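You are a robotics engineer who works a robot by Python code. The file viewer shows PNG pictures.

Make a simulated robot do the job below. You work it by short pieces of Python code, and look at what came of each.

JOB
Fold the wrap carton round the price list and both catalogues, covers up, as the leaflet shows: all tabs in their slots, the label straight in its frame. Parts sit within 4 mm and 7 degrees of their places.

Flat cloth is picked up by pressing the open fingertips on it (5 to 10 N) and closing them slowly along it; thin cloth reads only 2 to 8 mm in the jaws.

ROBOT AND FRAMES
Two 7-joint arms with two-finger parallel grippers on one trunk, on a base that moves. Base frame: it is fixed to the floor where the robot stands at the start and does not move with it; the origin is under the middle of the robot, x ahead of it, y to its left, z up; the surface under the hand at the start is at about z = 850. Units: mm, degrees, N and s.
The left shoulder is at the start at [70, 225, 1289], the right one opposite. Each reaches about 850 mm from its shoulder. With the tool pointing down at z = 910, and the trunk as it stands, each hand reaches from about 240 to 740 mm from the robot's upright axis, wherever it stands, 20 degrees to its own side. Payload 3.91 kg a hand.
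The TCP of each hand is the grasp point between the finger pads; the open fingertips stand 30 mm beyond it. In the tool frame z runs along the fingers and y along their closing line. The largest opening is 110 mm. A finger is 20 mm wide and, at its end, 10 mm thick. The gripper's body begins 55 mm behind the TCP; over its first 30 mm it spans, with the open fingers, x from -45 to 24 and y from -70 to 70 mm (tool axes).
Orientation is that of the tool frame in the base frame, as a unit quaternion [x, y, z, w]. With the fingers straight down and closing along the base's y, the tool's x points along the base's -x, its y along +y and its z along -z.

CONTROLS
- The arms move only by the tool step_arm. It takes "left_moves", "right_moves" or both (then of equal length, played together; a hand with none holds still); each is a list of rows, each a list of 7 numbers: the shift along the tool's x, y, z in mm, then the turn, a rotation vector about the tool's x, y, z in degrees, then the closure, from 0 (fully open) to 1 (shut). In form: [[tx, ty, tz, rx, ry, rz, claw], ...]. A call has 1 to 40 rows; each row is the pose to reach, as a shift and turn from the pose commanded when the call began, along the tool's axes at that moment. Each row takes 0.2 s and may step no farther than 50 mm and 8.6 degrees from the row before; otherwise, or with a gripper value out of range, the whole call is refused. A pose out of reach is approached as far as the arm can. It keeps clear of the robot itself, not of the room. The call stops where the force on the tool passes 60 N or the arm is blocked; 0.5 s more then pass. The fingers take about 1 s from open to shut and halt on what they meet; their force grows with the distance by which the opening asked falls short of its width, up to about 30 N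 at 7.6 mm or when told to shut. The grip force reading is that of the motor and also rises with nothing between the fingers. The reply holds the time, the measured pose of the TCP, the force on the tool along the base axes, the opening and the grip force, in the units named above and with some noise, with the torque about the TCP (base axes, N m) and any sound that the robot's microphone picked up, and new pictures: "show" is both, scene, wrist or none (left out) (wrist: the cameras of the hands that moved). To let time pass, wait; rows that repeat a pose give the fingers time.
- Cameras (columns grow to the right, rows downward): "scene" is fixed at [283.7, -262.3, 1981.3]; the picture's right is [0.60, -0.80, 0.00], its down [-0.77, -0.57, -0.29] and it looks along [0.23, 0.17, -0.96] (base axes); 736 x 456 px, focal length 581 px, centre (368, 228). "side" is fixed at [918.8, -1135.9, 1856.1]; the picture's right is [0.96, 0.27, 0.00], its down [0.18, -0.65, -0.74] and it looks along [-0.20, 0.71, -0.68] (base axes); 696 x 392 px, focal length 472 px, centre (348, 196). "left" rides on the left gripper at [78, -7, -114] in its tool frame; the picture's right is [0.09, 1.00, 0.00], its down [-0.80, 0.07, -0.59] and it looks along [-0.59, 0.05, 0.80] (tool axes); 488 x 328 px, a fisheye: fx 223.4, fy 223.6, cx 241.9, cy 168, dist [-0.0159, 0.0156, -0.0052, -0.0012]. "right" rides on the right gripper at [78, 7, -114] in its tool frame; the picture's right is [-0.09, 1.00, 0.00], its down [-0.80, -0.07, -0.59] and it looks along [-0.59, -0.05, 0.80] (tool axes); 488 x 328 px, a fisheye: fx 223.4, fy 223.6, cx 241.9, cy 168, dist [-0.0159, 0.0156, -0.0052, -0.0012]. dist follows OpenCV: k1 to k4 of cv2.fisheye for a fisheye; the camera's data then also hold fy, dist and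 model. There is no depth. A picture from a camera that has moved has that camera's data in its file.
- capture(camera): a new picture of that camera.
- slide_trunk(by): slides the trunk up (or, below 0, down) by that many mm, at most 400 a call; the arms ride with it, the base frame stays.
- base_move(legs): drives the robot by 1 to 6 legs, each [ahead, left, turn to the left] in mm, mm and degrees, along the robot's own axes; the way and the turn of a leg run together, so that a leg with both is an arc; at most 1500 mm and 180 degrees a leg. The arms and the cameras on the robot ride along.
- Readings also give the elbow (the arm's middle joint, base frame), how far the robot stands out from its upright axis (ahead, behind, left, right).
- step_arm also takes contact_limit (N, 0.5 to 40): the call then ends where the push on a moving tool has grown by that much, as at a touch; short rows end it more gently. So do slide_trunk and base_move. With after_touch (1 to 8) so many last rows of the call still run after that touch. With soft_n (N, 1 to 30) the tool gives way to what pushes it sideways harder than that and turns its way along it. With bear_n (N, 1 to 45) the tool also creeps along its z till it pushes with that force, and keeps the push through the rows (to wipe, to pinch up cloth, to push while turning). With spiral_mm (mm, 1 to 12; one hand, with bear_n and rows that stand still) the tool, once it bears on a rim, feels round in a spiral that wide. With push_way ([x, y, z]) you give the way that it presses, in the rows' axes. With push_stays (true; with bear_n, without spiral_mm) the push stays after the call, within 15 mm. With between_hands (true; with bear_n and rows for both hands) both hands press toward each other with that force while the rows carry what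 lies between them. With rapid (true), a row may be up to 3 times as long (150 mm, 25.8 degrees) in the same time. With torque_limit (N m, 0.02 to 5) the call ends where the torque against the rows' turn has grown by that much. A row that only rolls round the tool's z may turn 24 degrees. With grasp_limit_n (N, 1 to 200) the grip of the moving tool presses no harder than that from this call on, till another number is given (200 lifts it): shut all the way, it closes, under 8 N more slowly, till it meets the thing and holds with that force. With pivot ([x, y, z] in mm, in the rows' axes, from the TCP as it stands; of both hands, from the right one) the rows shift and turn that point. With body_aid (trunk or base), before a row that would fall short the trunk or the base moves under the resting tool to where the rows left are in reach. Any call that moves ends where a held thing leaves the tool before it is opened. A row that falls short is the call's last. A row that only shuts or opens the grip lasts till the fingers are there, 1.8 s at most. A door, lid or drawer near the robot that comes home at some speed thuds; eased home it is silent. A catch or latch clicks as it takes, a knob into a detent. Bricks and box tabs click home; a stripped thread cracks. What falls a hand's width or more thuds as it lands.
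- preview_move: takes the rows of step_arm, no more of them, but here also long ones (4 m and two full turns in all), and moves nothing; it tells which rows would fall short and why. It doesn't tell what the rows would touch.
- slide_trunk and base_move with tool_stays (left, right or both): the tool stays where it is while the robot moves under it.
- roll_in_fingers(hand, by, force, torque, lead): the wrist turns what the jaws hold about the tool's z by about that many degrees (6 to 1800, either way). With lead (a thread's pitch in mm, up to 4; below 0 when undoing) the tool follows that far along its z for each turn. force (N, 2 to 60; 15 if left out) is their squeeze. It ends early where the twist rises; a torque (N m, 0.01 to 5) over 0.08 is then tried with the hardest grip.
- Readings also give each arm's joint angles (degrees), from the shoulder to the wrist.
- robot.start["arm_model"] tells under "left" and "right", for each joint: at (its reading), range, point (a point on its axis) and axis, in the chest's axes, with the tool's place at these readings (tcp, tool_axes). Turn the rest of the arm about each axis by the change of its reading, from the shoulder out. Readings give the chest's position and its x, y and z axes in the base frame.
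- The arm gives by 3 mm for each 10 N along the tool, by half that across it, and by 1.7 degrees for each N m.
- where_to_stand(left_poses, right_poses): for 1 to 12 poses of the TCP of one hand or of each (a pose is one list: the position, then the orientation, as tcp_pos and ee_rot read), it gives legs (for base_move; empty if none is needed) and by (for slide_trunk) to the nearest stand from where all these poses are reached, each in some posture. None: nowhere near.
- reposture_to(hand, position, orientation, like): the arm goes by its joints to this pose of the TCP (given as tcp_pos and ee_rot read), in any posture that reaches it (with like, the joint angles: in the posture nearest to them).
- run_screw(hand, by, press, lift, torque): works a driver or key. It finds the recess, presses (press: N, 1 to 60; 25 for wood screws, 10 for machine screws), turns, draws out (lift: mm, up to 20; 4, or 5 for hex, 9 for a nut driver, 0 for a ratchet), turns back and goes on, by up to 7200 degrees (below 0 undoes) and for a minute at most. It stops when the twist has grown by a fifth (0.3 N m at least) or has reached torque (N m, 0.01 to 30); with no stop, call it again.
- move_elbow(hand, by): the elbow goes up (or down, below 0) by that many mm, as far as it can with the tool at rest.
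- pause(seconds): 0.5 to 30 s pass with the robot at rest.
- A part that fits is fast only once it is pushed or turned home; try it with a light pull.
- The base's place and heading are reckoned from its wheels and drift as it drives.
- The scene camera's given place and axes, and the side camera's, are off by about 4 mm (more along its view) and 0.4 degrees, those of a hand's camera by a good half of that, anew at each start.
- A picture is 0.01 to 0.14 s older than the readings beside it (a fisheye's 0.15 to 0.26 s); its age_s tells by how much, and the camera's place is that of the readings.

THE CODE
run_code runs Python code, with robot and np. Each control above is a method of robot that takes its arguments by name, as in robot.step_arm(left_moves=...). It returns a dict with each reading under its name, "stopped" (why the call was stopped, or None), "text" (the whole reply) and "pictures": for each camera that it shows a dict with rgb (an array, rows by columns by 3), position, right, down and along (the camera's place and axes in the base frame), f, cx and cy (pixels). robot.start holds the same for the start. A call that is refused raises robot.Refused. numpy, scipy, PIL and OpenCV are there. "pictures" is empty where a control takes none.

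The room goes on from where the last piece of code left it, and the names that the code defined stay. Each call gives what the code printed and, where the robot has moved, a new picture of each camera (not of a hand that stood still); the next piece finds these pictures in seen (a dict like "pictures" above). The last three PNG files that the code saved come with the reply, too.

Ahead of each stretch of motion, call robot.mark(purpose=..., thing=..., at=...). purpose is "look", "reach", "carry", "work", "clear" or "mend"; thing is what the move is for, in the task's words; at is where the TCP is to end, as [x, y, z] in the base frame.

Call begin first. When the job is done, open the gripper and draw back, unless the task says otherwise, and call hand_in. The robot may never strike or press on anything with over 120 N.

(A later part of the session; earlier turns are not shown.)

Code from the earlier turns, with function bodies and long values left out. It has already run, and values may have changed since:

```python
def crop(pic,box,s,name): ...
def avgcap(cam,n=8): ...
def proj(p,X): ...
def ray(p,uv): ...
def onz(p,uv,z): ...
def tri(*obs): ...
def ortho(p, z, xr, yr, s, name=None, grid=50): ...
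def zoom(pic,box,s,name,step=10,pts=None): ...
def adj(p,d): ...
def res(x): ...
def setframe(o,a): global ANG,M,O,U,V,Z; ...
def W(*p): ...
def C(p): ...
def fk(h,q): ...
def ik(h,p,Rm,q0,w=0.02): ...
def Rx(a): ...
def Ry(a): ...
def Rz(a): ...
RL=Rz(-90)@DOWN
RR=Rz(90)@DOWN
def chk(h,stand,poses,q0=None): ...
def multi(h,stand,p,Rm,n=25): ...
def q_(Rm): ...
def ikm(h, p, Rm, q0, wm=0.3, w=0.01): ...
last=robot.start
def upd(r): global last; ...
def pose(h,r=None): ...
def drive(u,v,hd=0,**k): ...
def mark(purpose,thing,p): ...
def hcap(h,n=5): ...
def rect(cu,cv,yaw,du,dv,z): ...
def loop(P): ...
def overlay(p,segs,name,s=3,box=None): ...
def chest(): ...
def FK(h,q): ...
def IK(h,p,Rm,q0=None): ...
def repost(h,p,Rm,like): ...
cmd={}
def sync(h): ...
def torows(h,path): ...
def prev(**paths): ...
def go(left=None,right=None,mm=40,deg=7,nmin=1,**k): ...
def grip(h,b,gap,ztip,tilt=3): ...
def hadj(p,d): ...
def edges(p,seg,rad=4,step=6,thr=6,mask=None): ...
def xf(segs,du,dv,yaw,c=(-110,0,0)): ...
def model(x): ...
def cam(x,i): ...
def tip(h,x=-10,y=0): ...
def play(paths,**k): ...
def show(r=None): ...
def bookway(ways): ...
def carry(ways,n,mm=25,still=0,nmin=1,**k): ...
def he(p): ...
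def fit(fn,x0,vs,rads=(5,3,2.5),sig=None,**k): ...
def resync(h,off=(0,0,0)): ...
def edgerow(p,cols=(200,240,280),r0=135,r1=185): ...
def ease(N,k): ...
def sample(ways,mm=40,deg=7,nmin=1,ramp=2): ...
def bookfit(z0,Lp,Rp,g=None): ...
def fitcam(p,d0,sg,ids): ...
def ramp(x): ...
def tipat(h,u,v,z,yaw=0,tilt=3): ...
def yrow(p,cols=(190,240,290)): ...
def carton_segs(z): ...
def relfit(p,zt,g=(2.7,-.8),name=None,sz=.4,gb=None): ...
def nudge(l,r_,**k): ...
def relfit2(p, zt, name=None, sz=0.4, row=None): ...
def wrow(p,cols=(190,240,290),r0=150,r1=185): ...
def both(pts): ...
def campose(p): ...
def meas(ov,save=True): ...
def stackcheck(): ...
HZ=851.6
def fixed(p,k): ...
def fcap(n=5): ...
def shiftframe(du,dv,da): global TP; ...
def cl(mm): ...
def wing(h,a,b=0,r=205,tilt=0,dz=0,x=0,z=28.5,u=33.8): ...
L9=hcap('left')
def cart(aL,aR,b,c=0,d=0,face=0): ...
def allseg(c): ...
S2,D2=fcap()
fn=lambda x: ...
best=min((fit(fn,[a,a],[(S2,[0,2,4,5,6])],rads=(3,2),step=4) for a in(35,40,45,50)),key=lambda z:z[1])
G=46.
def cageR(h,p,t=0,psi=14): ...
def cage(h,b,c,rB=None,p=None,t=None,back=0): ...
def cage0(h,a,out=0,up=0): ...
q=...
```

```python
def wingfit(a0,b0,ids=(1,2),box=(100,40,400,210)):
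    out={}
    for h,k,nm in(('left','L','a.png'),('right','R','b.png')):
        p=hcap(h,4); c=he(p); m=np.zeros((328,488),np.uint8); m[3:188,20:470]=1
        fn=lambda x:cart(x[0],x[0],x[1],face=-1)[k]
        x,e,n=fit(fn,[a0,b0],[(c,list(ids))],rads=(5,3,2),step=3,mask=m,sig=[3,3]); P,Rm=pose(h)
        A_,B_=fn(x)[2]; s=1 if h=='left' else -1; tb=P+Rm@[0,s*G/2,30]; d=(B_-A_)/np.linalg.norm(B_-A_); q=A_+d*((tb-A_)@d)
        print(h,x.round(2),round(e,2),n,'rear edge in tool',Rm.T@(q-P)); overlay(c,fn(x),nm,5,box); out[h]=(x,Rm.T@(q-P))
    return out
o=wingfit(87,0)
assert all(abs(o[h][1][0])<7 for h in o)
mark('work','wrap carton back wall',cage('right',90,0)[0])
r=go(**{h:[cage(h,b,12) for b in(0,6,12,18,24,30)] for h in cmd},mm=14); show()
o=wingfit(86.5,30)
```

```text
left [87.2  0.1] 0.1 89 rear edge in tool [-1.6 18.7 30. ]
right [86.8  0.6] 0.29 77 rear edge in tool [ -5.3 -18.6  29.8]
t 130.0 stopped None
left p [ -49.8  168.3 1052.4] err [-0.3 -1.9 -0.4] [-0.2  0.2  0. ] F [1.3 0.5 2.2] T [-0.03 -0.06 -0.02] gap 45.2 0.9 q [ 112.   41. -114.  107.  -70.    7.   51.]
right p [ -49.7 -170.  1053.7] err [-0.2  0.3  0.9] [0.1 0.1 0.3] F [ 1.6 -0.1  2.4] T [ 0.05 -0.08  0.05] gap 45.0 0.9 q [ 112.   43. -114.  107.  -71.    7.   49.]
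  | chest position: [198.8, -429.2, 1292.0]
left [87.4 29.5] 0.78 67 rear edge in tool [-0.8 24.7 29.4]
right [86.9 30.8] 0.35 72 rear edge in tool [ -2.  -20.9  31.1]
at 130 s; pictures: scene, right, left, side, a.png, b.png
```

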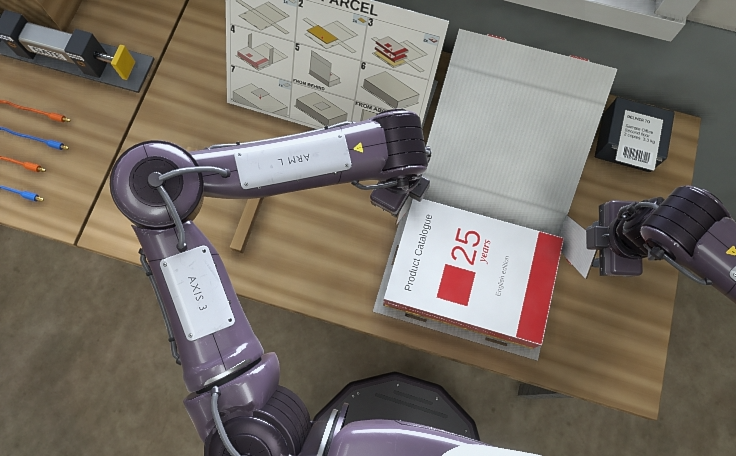

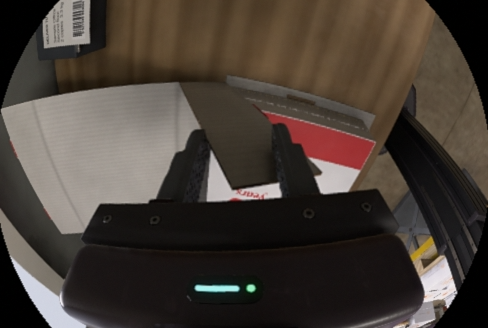

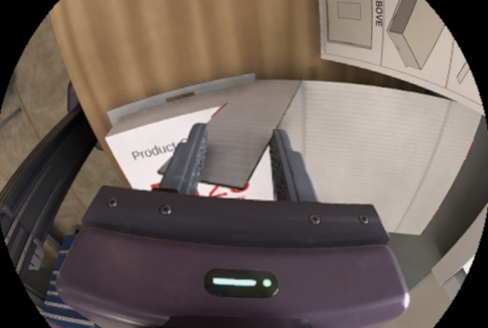

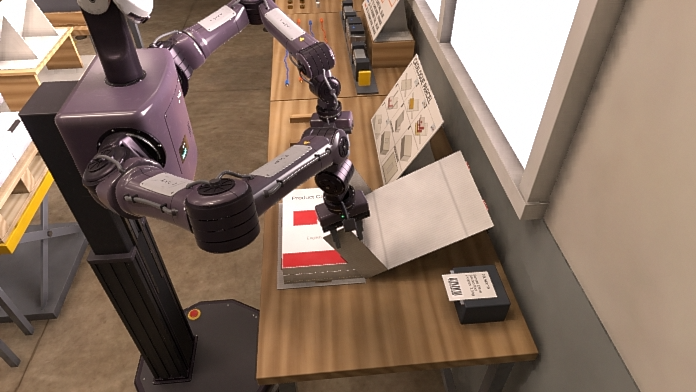

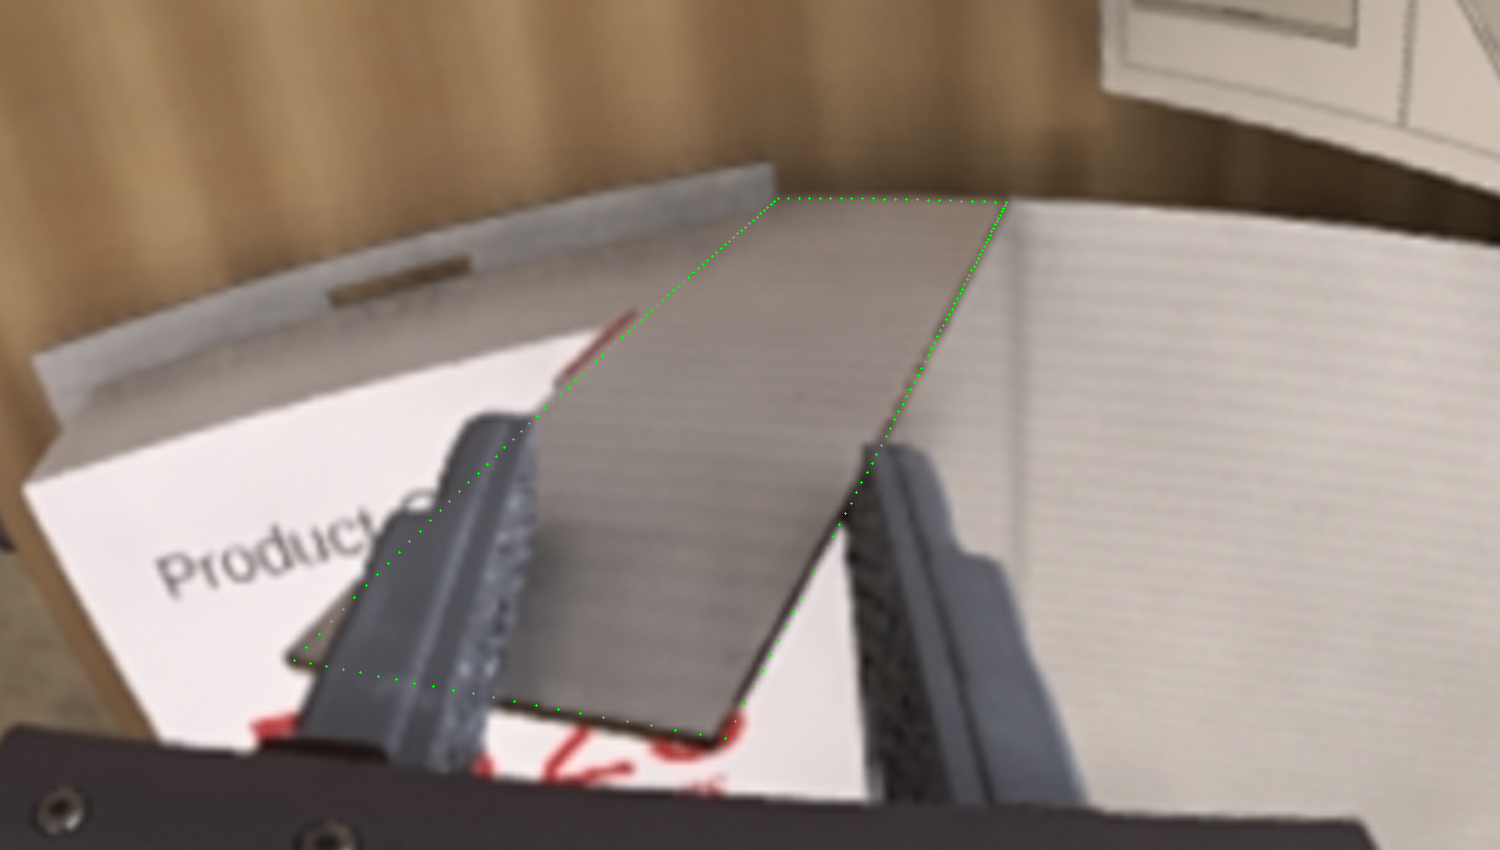

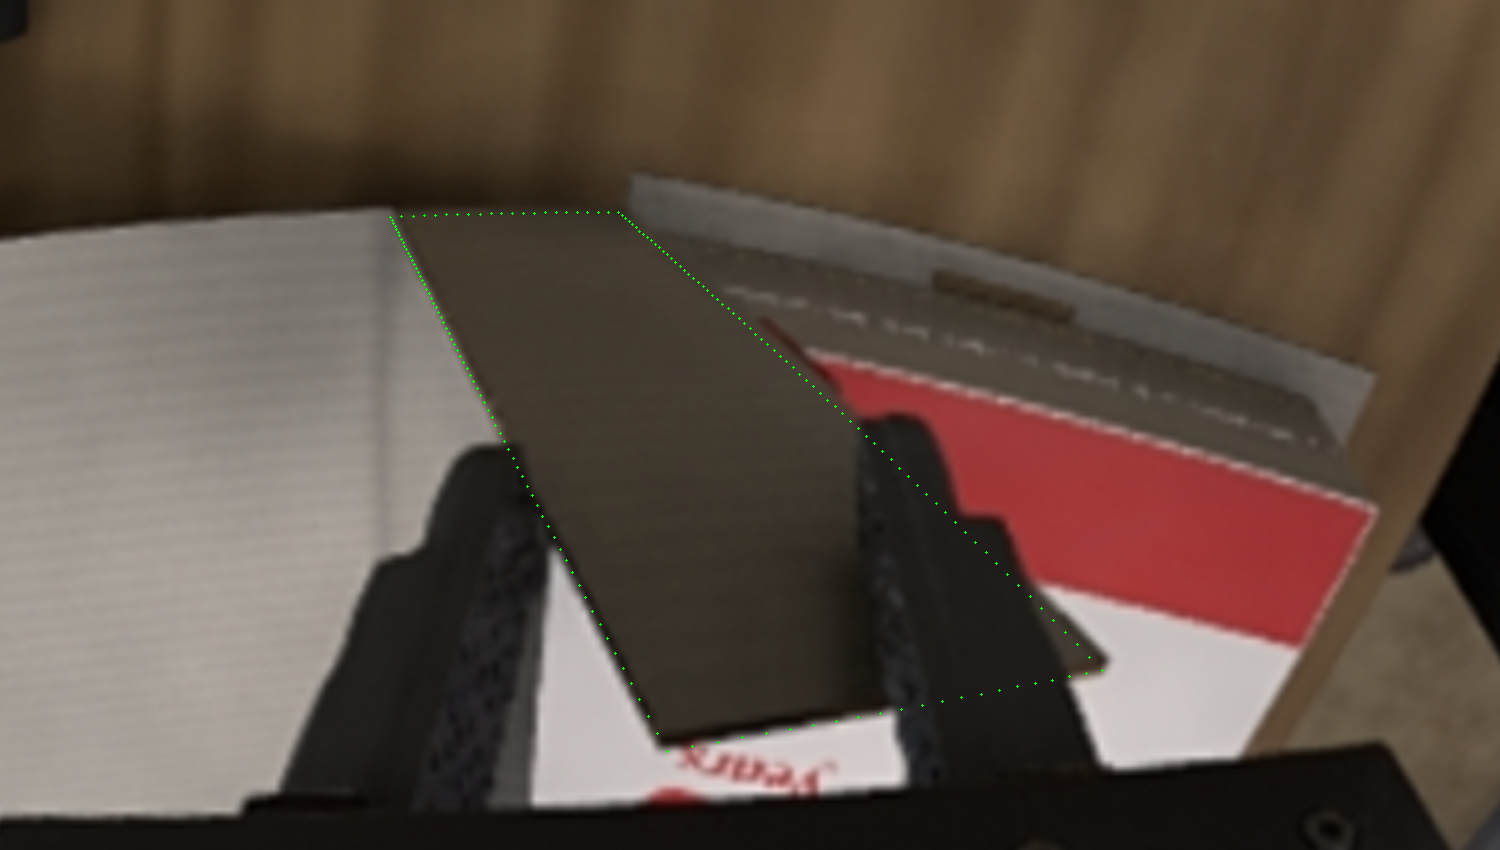

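```python
r=go(**{h:[cage(h,b,c) for b,c in((38,12),(46,11.5),(54,10.5),(62,9),(70,7),(77,5),(84,2.5))] for h in cmd},mm=14); show()
o=wingfit(89.3,84)
```

```text
t 133.8 stopped None
left p [-175.4  161.8  951.6] err [ 0.2 -2.  -0.9] [ 0.  -0.1  0. ] F [-0.1 -0.7  0. ] T [-0.01  0.   -0.01] gap 45.1 0.1 q [  98.   57. -124.  136.  -50.  -34.   52.]
right p [-175.3 -164.5  953.1] err [ 0.2 -0.7  0.6] [0.1 0.1 0.1] F [-0.5 -1.   0.9] T [-0.   -0.04  0.01] gap 45.0 0.0 q [  98.   60. -124.  136.  -50.  -33.   49.]
  | chest position: [196.9, -428.7, 1292.3]
left [92.2 84.7] 0.49 37 rear edge in tool [-5.5 23.9 31.9]
right [91.7 86.6] 0.45 71 rear edge in tool [ -6.3 -21.4  37.7]
at 134 s; pictures: scene, right, left, side, a.png, b.png
```

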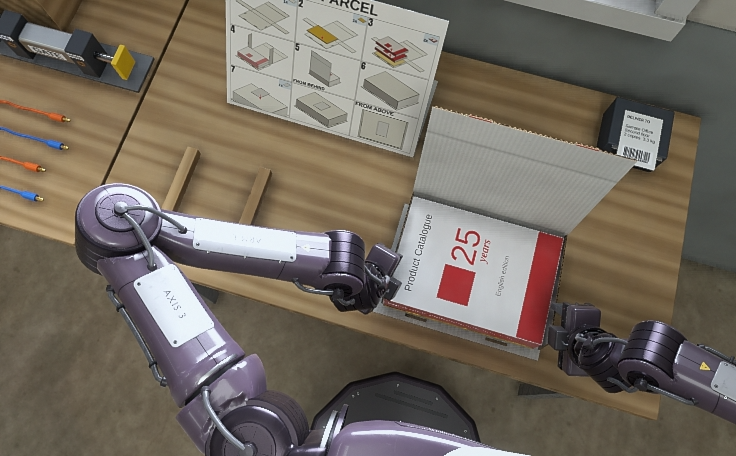

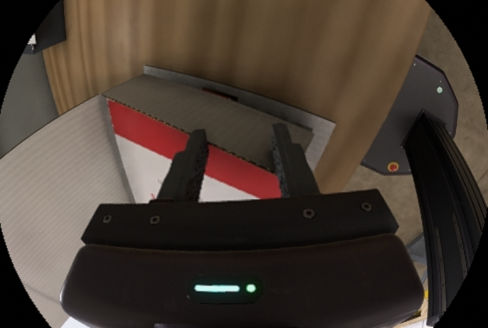

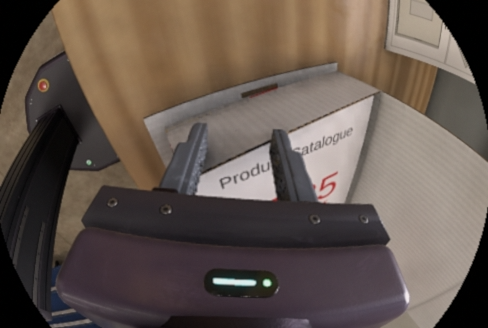

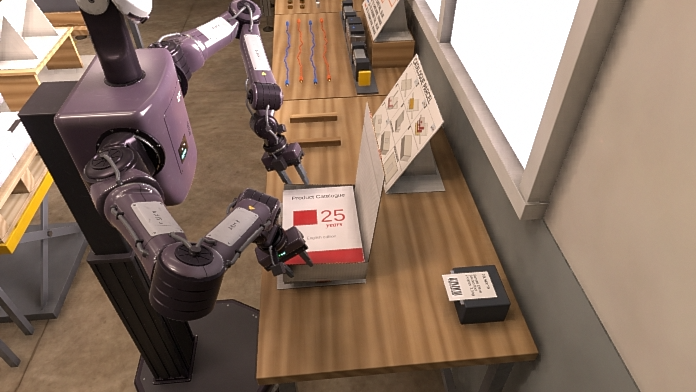

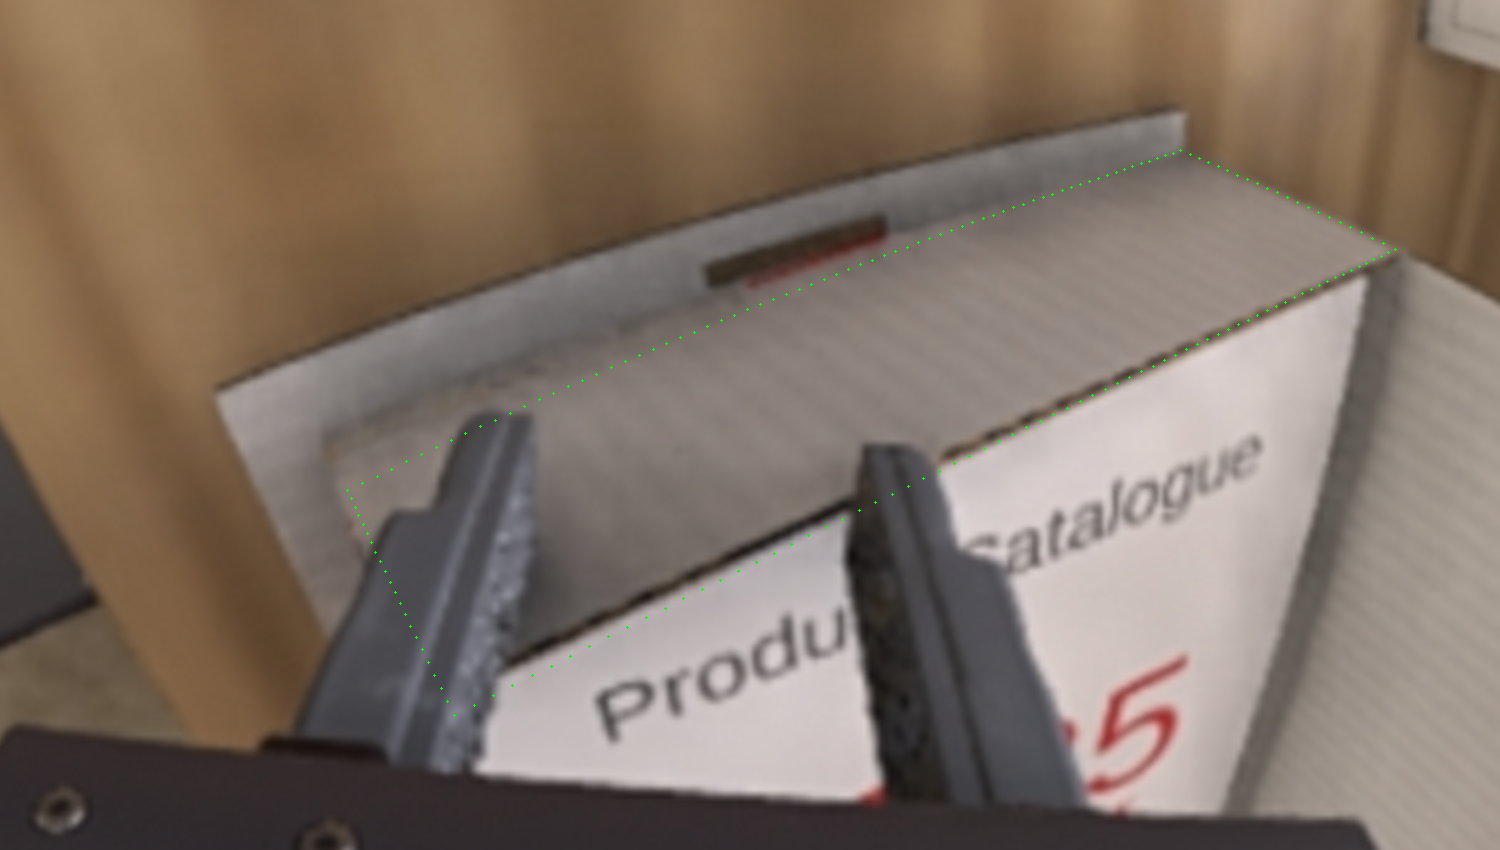

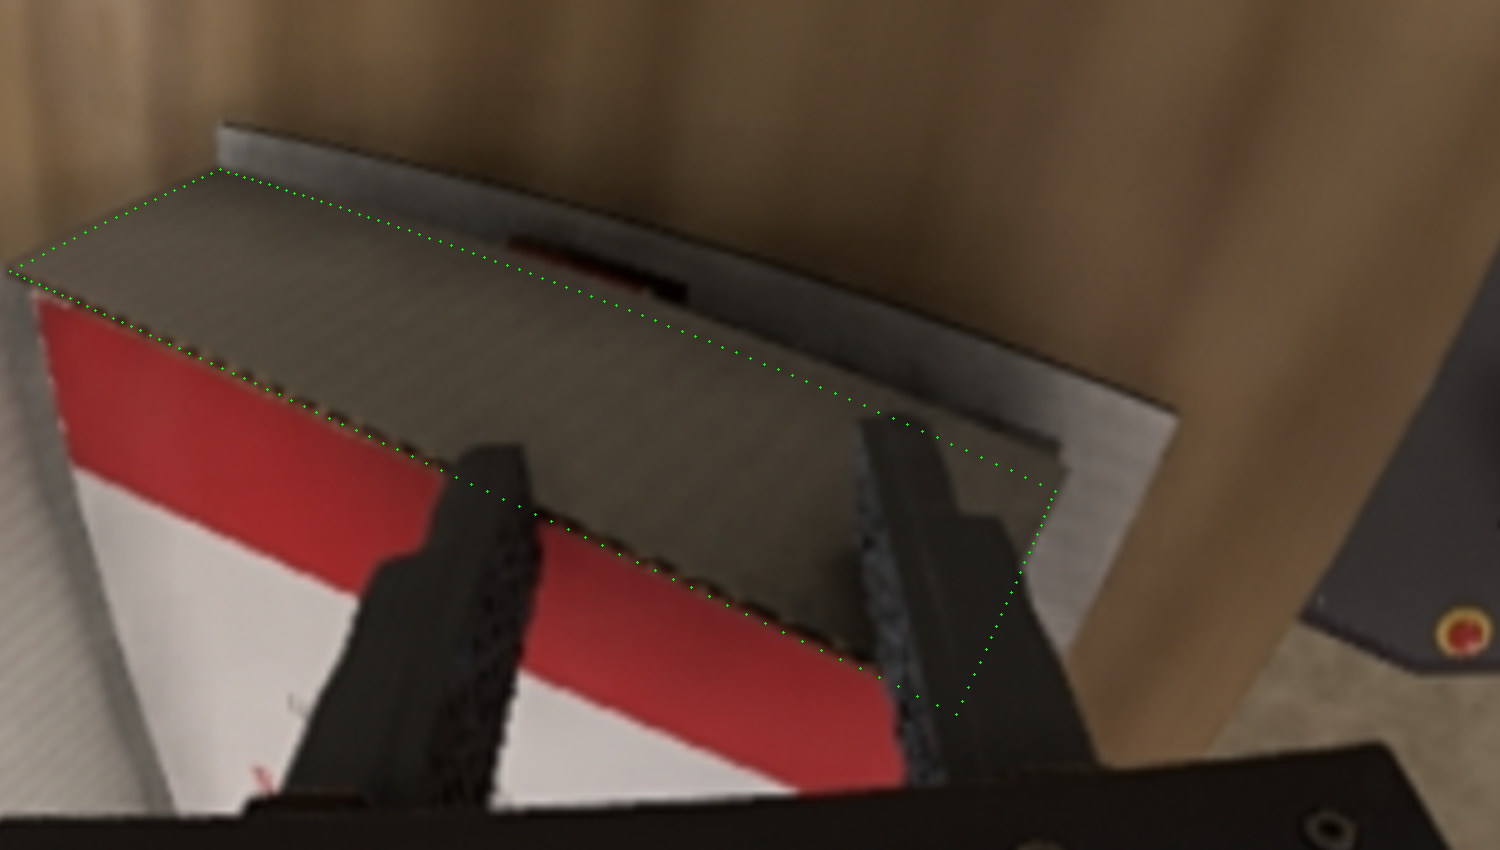

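```python
CC=dict(left=1.2,right=-1.2)
mark('work','wrap carton side tabs',cage('right',91,0)[0])
r=go(**{h:[cage(h,b,CC[h]) for b in(86,88,90.5)] for h in cmd},mm=4); show()
def hz(box=(100,40,400,210),s=5,gain=1):
    for h,nm in(('left','a.png'),('right','b.png')):
        p=hcap(h,6); zoom((255*(p['rgb']/255.)**(1/gain)).astype(np.uint8),box,s,nm,step=0)
hz(gain=1.4)
```

```text
t 135.6 stopped None
left p [-184.2  161.4  935.9] err [ 0.3 -1.5  1.3] [-0.3 -0.6 -0.2] F [2.9 2.8 3.8] T [ 0.01 -0.13  0.04] gap 45.3 1.3 q [  92.   60. -124.  136.  -44.  -40.   45.]
right p [-183.1 -161.3  935.9] err [ 1.4 -0.8  1.3] [-0.1 -0.3 -0. ] F [-0.3 -1.4  5.6] T [ 0.03 -0.17 -0.03] gap 45.5 1.1 q [  91.   62. -123.  136.  -44.  -40.   43.]
  | chest position: [196.9, -429.6, 1295.2]
  | heard: click, click
at 136 s; pictures: scene, right, left, side, a.png, b.png
```

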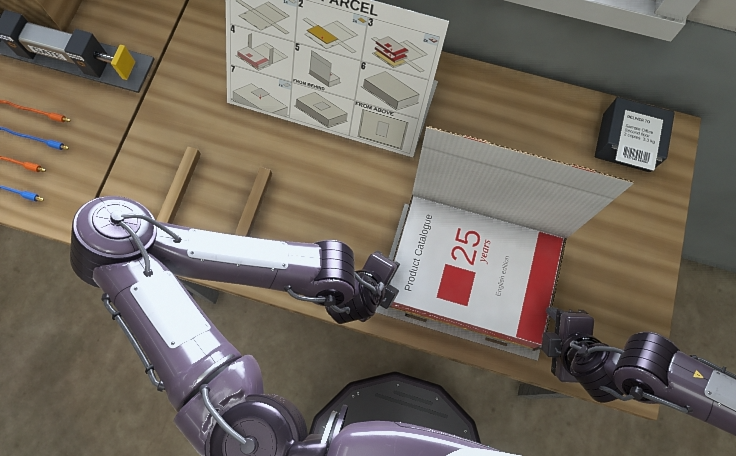

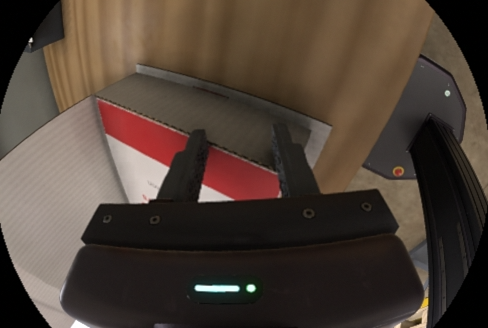

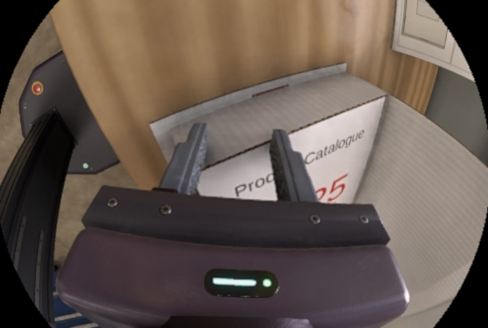

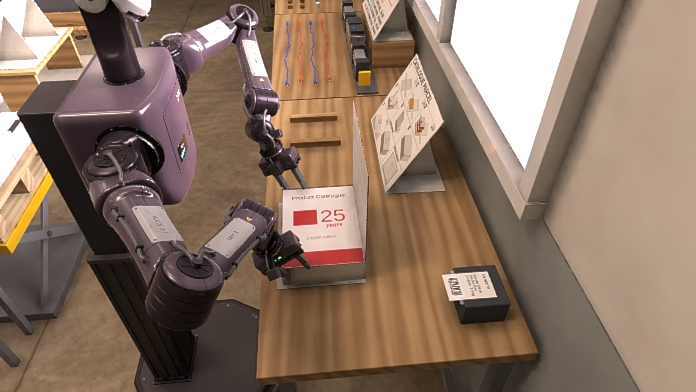

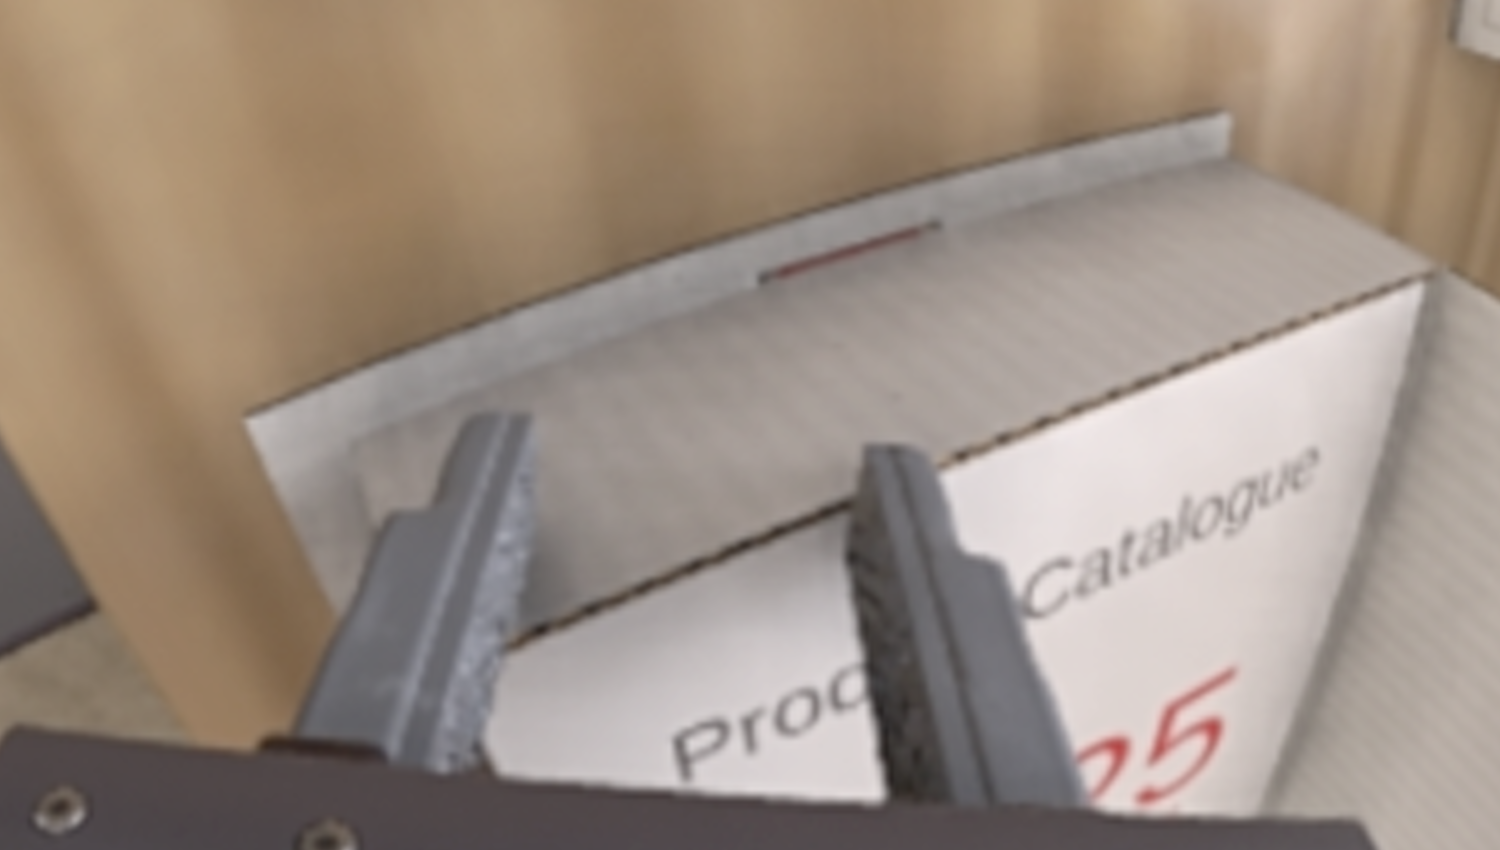

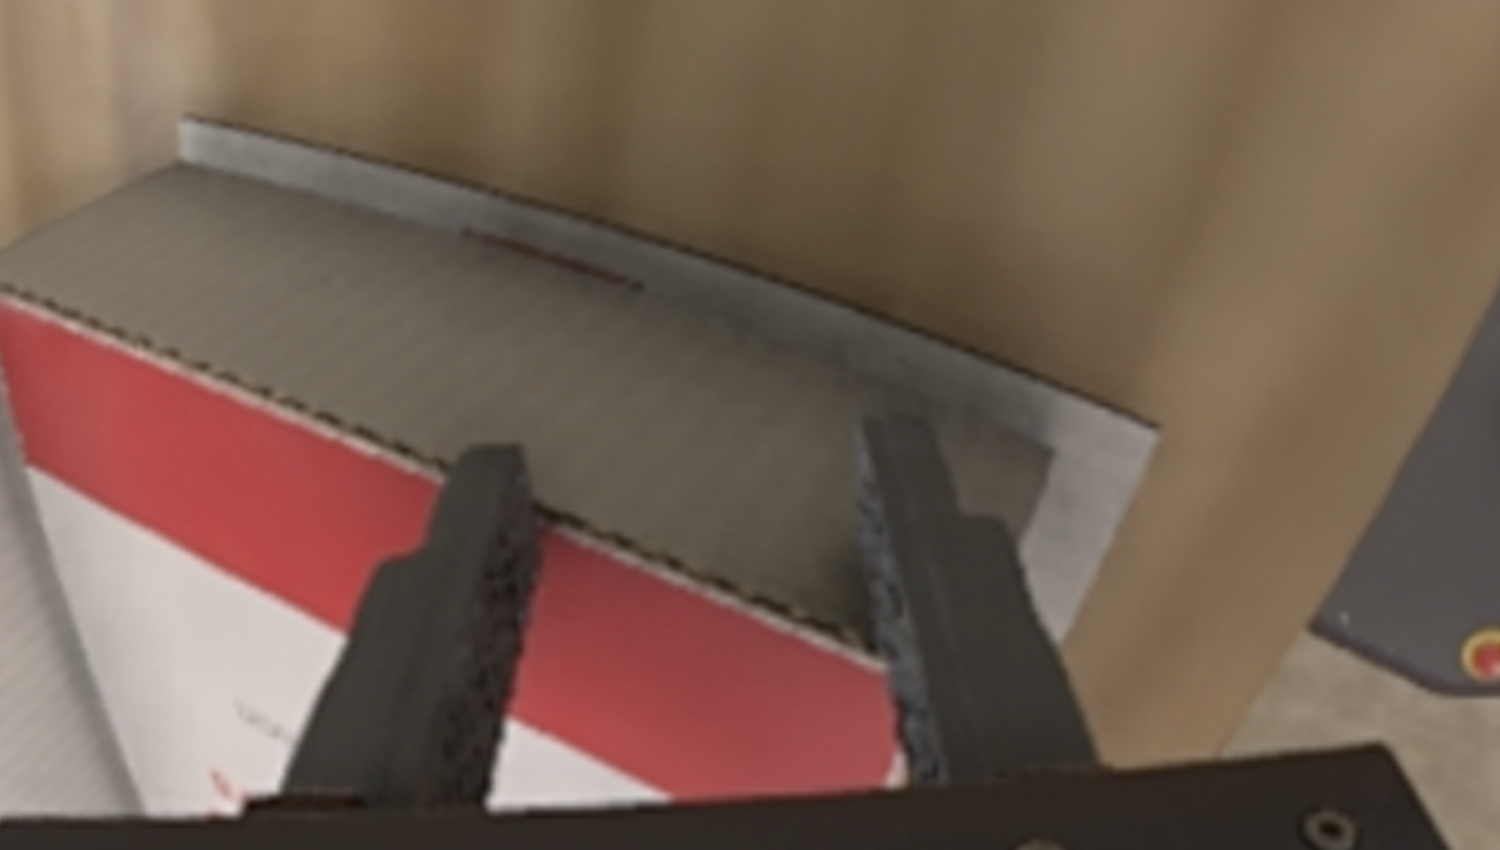

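```python
S2,D2=fcap()
fn=lambda x:(lambda c:c['lid']+c['flap'])(cart(90,90,90,x[0],x[1],face=1))
x,e,n=fit(fn,[0,0],[(S2,[0,2,4,5,6])],rads=(4,2),step=4); print(x,e,n); overlay(S2,fn(x),'a.png',4,(360,100,680,370))
GL=80.; LH=HZ+67.5
def lidpose(c,d,rho=45,p=34,v=50,off=0):
    ph=np.radians(c+d); e=np.array([-np.sin(ph),0,np.cos(ph)]); n=np.array([np.cos(ph),0,np.sin(ph)])
    H=np.array([-220*np.sin(np.radians(c)),v,LH+220*np.cos(np.radians(c))]); dl=ph-np.radians(p)
    T=H+rho*e+n*(1.5+5*abs(np.cos(dl))+max(0,-np.sin(dl))*(67-rho)+off); Rm=Ry(-p)@RL
    return T-Rm@[0,-GL/2-5,30],Rm
def neartip(u,v,z,p=34):
    Rm=Ry(-p)@RL; return np.array([u,v,z])-Rm@[0,-GL/2-5,30],Rm
wl=[neartip(-200,175,930,28),neartip(-165,150,1030),neartip(-100,110,1195),neartip(-20,75,1234),neartip(24,52,1215),lidpose(0,0,off=5)]
fl=[lidpose(c,.12*c) for c in(0,15,30,45,60,75,88)]+[lidpose(90,d) for d in(25,40,55,68)]+[lidpose(88.5,76),lidpose(88.5,90),lidpose(90.5,90)]
q=np.array(last['left_joint angles'])
for P,Rm in wl+fl: q,e,m=IK('left',P,Rm,q); print(P,q.round(0),round(e,1),round(m))
prev(left=wl+fl)
def labpose(u,v,z,dn,yaw=0):
    Rm=Rz(yaw)@Ry(-(90-dn))@RR; return np.array([u,v,z])-Rm@[0,0,30],Rm
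wr=[(cmd['right'][0]+[0,-25,35],cmd['right'][1]),labpose(-60,-240,990,55),labpose(60,-251,975,30),labpose(150,-251,935,7),labpose(195,-251,924.5,6),labpose(170,-251,975,8),labpose(-20,-120,985,9),labpose(-152,0,960,9),labpose(-152,0,936,9),labpose(-200,0,944,9)]
q=np.array(last['right_joint angles'])
for P,Rm in wr: q,e,m=IK('right',P,Rm,q); print(P,q.round(0),round(e,1),round(m),FK('right',q)[2][3])
prev(right=wr)
```

```text
[ 1.6 -7.2] 0.3367796127143782 201
[-174.4  175.   977.6] [  98.   50. -119.  138.  -67.  -41.   82.] 0.0 6
[-144.5  150.  1080. ] [ 126.   39. -122.  142.  -68.  -23.   98.] 0.1 2
[ -79.5  110.  1245. ] [ 151.   31. -119.  124.  -65.   11.   89.] 0.0 19
[   0.5   75.  1284. ] [ 148.   19. -123.  102.  -62.   17.   81.] 0.0 22
[  44.5   52.  1265. ] [ 141.   12. -123.   91.  -60.   16.   78.] 0.0 24
[  43.5   50.  1234.1] [ 138.   13. -123.   93.  -59.   12.   80.] 0.0 24
[  38.5   50.  1234.1] [ 138.   13. -123.   94.  -60.   11.   80.] 0.0 24
[ -37.2   50.  1228.4] [ 145.   17. -121.  111.  -60.   11.   92.] 0.0 24
[-108.8   50.  1200.8] [ 147.   18. -116.  126.  -63.    8.  104.] 0.0 18
[-165.7   50.  1158.2] [ 143.   16. -111.  137.  -66.    2.  118.] 0.0 7
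[-209.3   50.  1101.8] [ 137.    6. -110.  143.  -68.   -6.  133.] 0.1 1
[-236.2   50.  1035.5] [ 128.   -8. -116.  142.  -70.  -18.  145.] 0.1 2
[-244.4   50.   973.7] [ 113.  -14. -125.  136.  -74.  -30.  149.] 0.1 8
[-241.2   50.   952.2] [ 108.  -14. -128.  133.  -74.  -34.  147.] 0.1 9
[-235.2   50.   941.8] [ 106.  -13. -130.  131.  -74.  -36.  145.] 0.1 10
[-228.    50.   934.2] [ 104.  -12. -131.  129.  -73.  -38.  142.] 0.1 11
[-220.3   50.   929. ] [ 103.  -10. -132.  127.  -72.  -39.  138.] 0.0 12
[-216.    50.   932.8] [ 104.   -9. -131.  128.  -71.  -38.  137.] 0.0 13
[-206.1   50.   930.1] [ 103.   -7. -132.  126.  -70.  -39.  133.] 0.0 14
[-204.7   50.   922.2] [ 101.   -6. -132.  125.  -70.  -41.  132.] 0.0 14
left hand would fall short: row 11, 12, 13, 14, 15 (row 11: the arm would meet the robot's body; short by 12.0 mm and 0.0 degrees; another posture of the arm reaches the last pose; with body_aid the robot looks for a place from which the rows are in reach)
[-184.5 -185.5  969.6] [ 38.  71. -57. 138. -66. -38.  36.] 0.1 6 [-397.5 -498.7 1212.6]
[ -77.2 -240.  1014.6] [ 62.  71. -72. 127. -64. -39.  44.] 0.0 17 [-370.3 -497.7 1246.5]
[  34. -251.  990.] [ 57.  67. -89. 112.   2. -45.  -2.] 0.0 32 [-363.2 -489.5 1222.8]
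[ 120.2 -251.   938.7] [ 50.  45. -97.  77.  44. -28. -18.] 0.0 40 [-304.6 -417.6 1147.3]
[ 165.2 -251.   927.6] [ 51.  37. -95.  63.  40. -23. -13.] 0.0 44 [-282.9 -384.5 1134.4]
[ 140.3 -251.   979.2] [ 54.  47. -94.  81.  37. -30. -17.] 0.0 47 [-301.2 -428.2 1166.9]
[ -49.6 -120.   989.7] [  9.  36. -66. 114.  63. -27. -74.] 0.0 21 [-428.1 -384.1 1047.9]
[-181.6    0.   964.7] [ -22.    9.  -62.  111.   62.    2. -100.] 0.0 22 [-577.2 -252.6 1014. ]
[-181.6    0.   940.7] [-22.   9. -60. 107.  60.   5. -96.] 0.0 24 [-580.  -249.5 1014.7]
[-229.6    0.   948.7] [-30.  10. -62. 111.  60.  11. -99.] 0.0 24 [-618.7 -254.6 1032.7]
every row is in reach
at 136 s; pictures: scene, side, a.png
```

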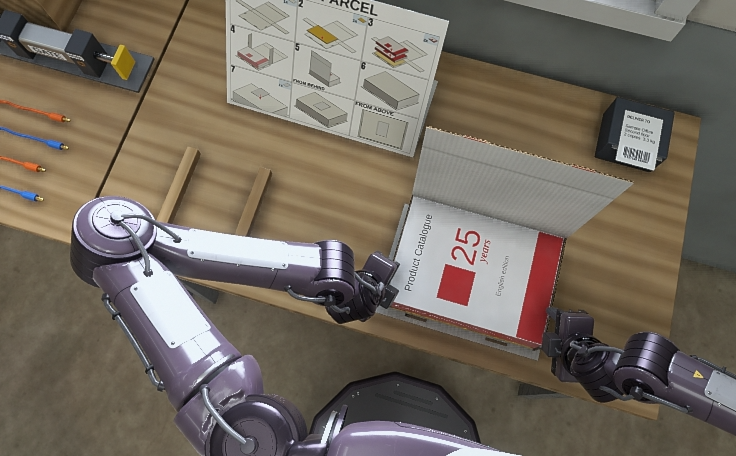

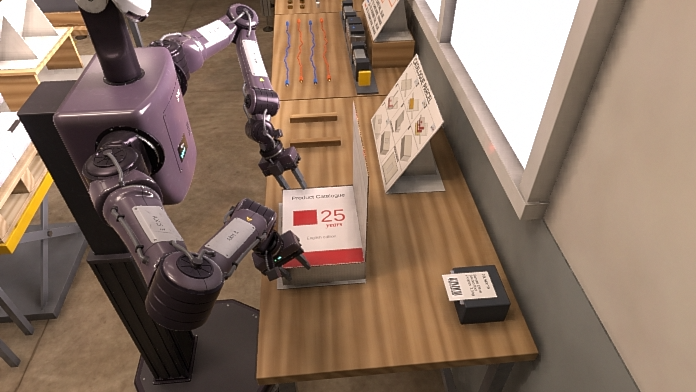

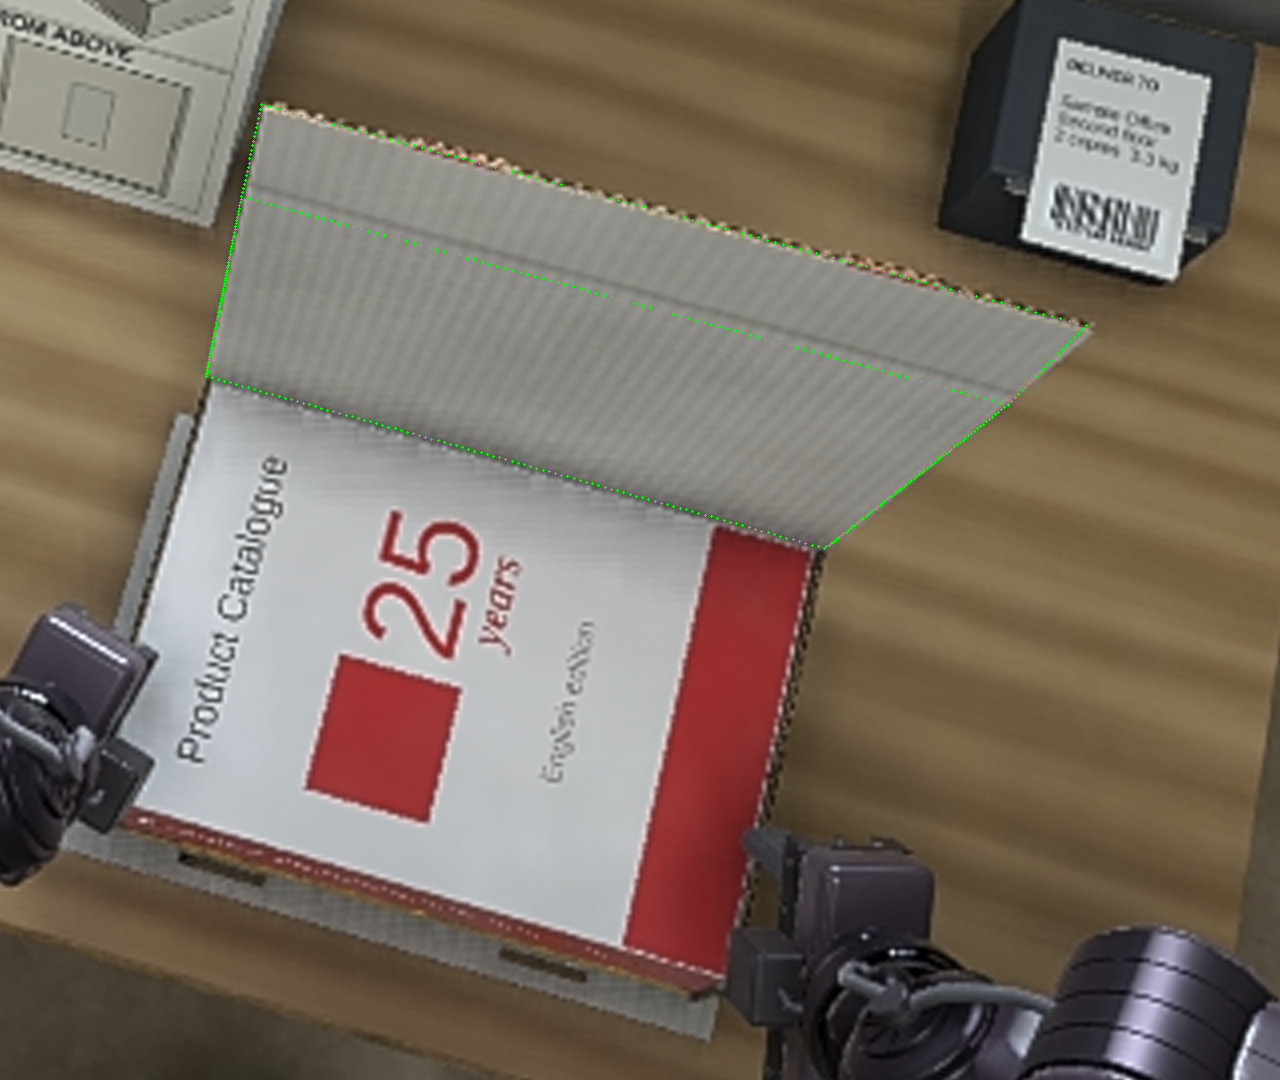

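```python
GL=100.; VL=60
wl=[(*neartip(-215,180,925,20),cl(55)),(*neartip(-180,150,1040,14),cl(GL)),neartip(-115,110,1205,16),neartip(-20,75,1236,20),neartip(24,62,1216,20),lidpose(0,0,p=20,v=VL,off=5)]
f1=[lidpose(c,.12*c,p=p,v=VL) for c,p in((0,20),(10,19),(20,17),(30,15),(40,13),(50,11),(60,10),(70,10),(80,10),(88,11))]
f2=[lidpose(90,d,p=p,v=VL) for d,p in((25,15),(40,20),(55,24),(68,26.5))]
f3=[lidpose(88.3,76,p=27,v=VL),lidpose(88.3,90,p=27,v=VL),lidpose(90.5,90,p=26,v=VL)]
q=np.array(last['left_joint angles'])
for w in wl+f1+f2+f3: q,e,m=IK('left',w[0],w[1],q); print(w[0],q.round(0),round(e,1),round(m))
prev(left=wl+f1+f2+f3)
```

```text
[-173.6  180.   972. ] [ 101.   50. -120.  134.  -66.  -29.   79.] 0.0 10
[-133.9  150.  1082.4] [ 130.   38. -124.  129.  -64.    5.   86.] 0.0 15
[ -70.4  110.  1249. ] [ 150.   24. -125.  109.  -64.   33.   79.] 0.0 20
[  21.4   75.  1283. ] [ 144.   11. -127.   84.  -64.   36.   71.] 0.0 20
[  65.4   62.  1263. ] [ 137.    5. -128.   72.  -64.   36.   66.] 0.0 19
[  60.1   60.  1231.1] [ 134.    7. -126.   77.  -63.   31.   69.] 0.0 21
[  55.1   60.  1231.1] [ 135.    8. -126.   78.  -63.   30.   70.] 0.0 21
[   4.6   60.  1228. ] [ 140.   12. -125.   91.  -62.   29.   77.] 0.0 22
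[ -42.6   60.  1214.7] [ 143.   15. -124.  102.  -61.   29.   84.] 0.0 23
[ -84.3   60.  1193.8] [ 144.   18. -122.  111.  -60.   28.   90.] 0.0 24
[-122.2   60.  1165.2] [ 142.   20. -120.  118.  -59.   25.   96.] 0.0 25
[-154.8   60.  1129.8] [ 136.   21. -117.  124.  -61.   20.  100.] 0.0 20
[-181.4   60.  1089.5] [ 129.   21. -115.  128.  -63.   13.  104.] 0.0 16
[-201.2   60.  1045.8] [ 121.   20. -115.  131.  -64.    4.  107.] 0.0 13
[-212.7   60.   999.1] [ 113.   18. -118.  130.  -64.   -5.  108.] 0.0 14
[-216.4   60.   961.7] [ 106.   16. -121.  127.  -63.  -13.  107.] 0.0 17
[-216.4   60.   945.4] [ 104.   13. -123.  127.  -63.  -20.  109.] 0.0 17
[-215.1   60.   939.6] [ 103.   10. -125.  128.  -64.  -27.  114.] 0.0 16
[-211.1   60.   934.4] [ 103.    7. -127.  128.  -64.  -32.  117.] 0.0 16
[-205.5   60.   930.6] [ 102.    5. -128.  127.  -65.  -35.  119.] 0.0 17
[-201.7   60.   935.4] [ 103.    5. -128.  127.  -65.  -34.  119.] 0.0 17
[-191.7   60.   932.5] [ 102.    7. -128.  126.  -65.  -35.  115.] 0.0 18
[-189.3   60.   923.2] [  99.    9. -127.  124.  -64.  -35.  112.] 0.0 20
every row is in reach
at 136 s; pictures: scene, side
```

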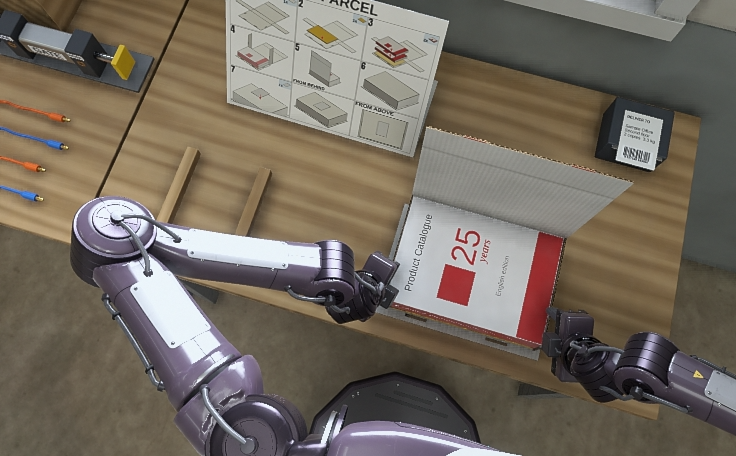

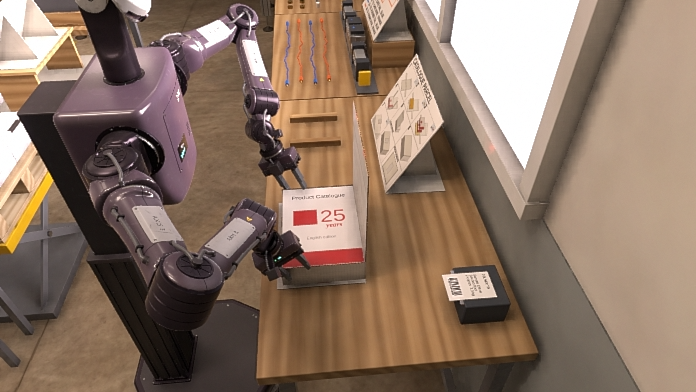

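```python
wl[0]=(cmd['left'][0]+[0,14,30],cmd['left'][1],cl(50))
wr=[(cmd['right'][0]+[0,-14,30],cmd['right'][1]),labpose(-120,-215,985,60),labpose(-30,-245,990,48),labpose(30,-251,980,36),labpose(55,-251,975,31),labpose(70,-251,972,28)]
mark('reach','wrap carton lid',wl[-1][0])
r=go(left=wl,right=wr,mm=35); show()
L9=hcap('left'); overlay(he(L9),allseg(cart(90,90,90,0,0,face=-1)),'a.png',3)
S2,D2=fcap(); overlay(D2,allseg(cart(90,90,90,0,0,face=-1)),'b.png',5,(250,60,450,300))
```

```text
t 140.3 stopped None
left p [  58.    58.6 1229.2] err [-2.2 -1.4 -1.9] [-0.4  0.1 -0.1] F [0.8 0.4 0.4] T [-0.03  0.01  0.  ] gap 100.1 0.0 q [ 134.   10. -124.   79.  -65.   29.   68.]
right p [  44.7 -250.6  984.2] err [ 1.2  0.4 -1.9] [0.2 0.2 0.2] F [-0.2  0.2  0.1] T [0.   0.   0.01] gap 44.8 0.0 q [  86.   63. -124.  111.    9.  -45.    8.]
  | chest position: [199.8, -431.6, 1290.8]
at 140 s; pictures: scene, right, left, side, a.png, b.png
```

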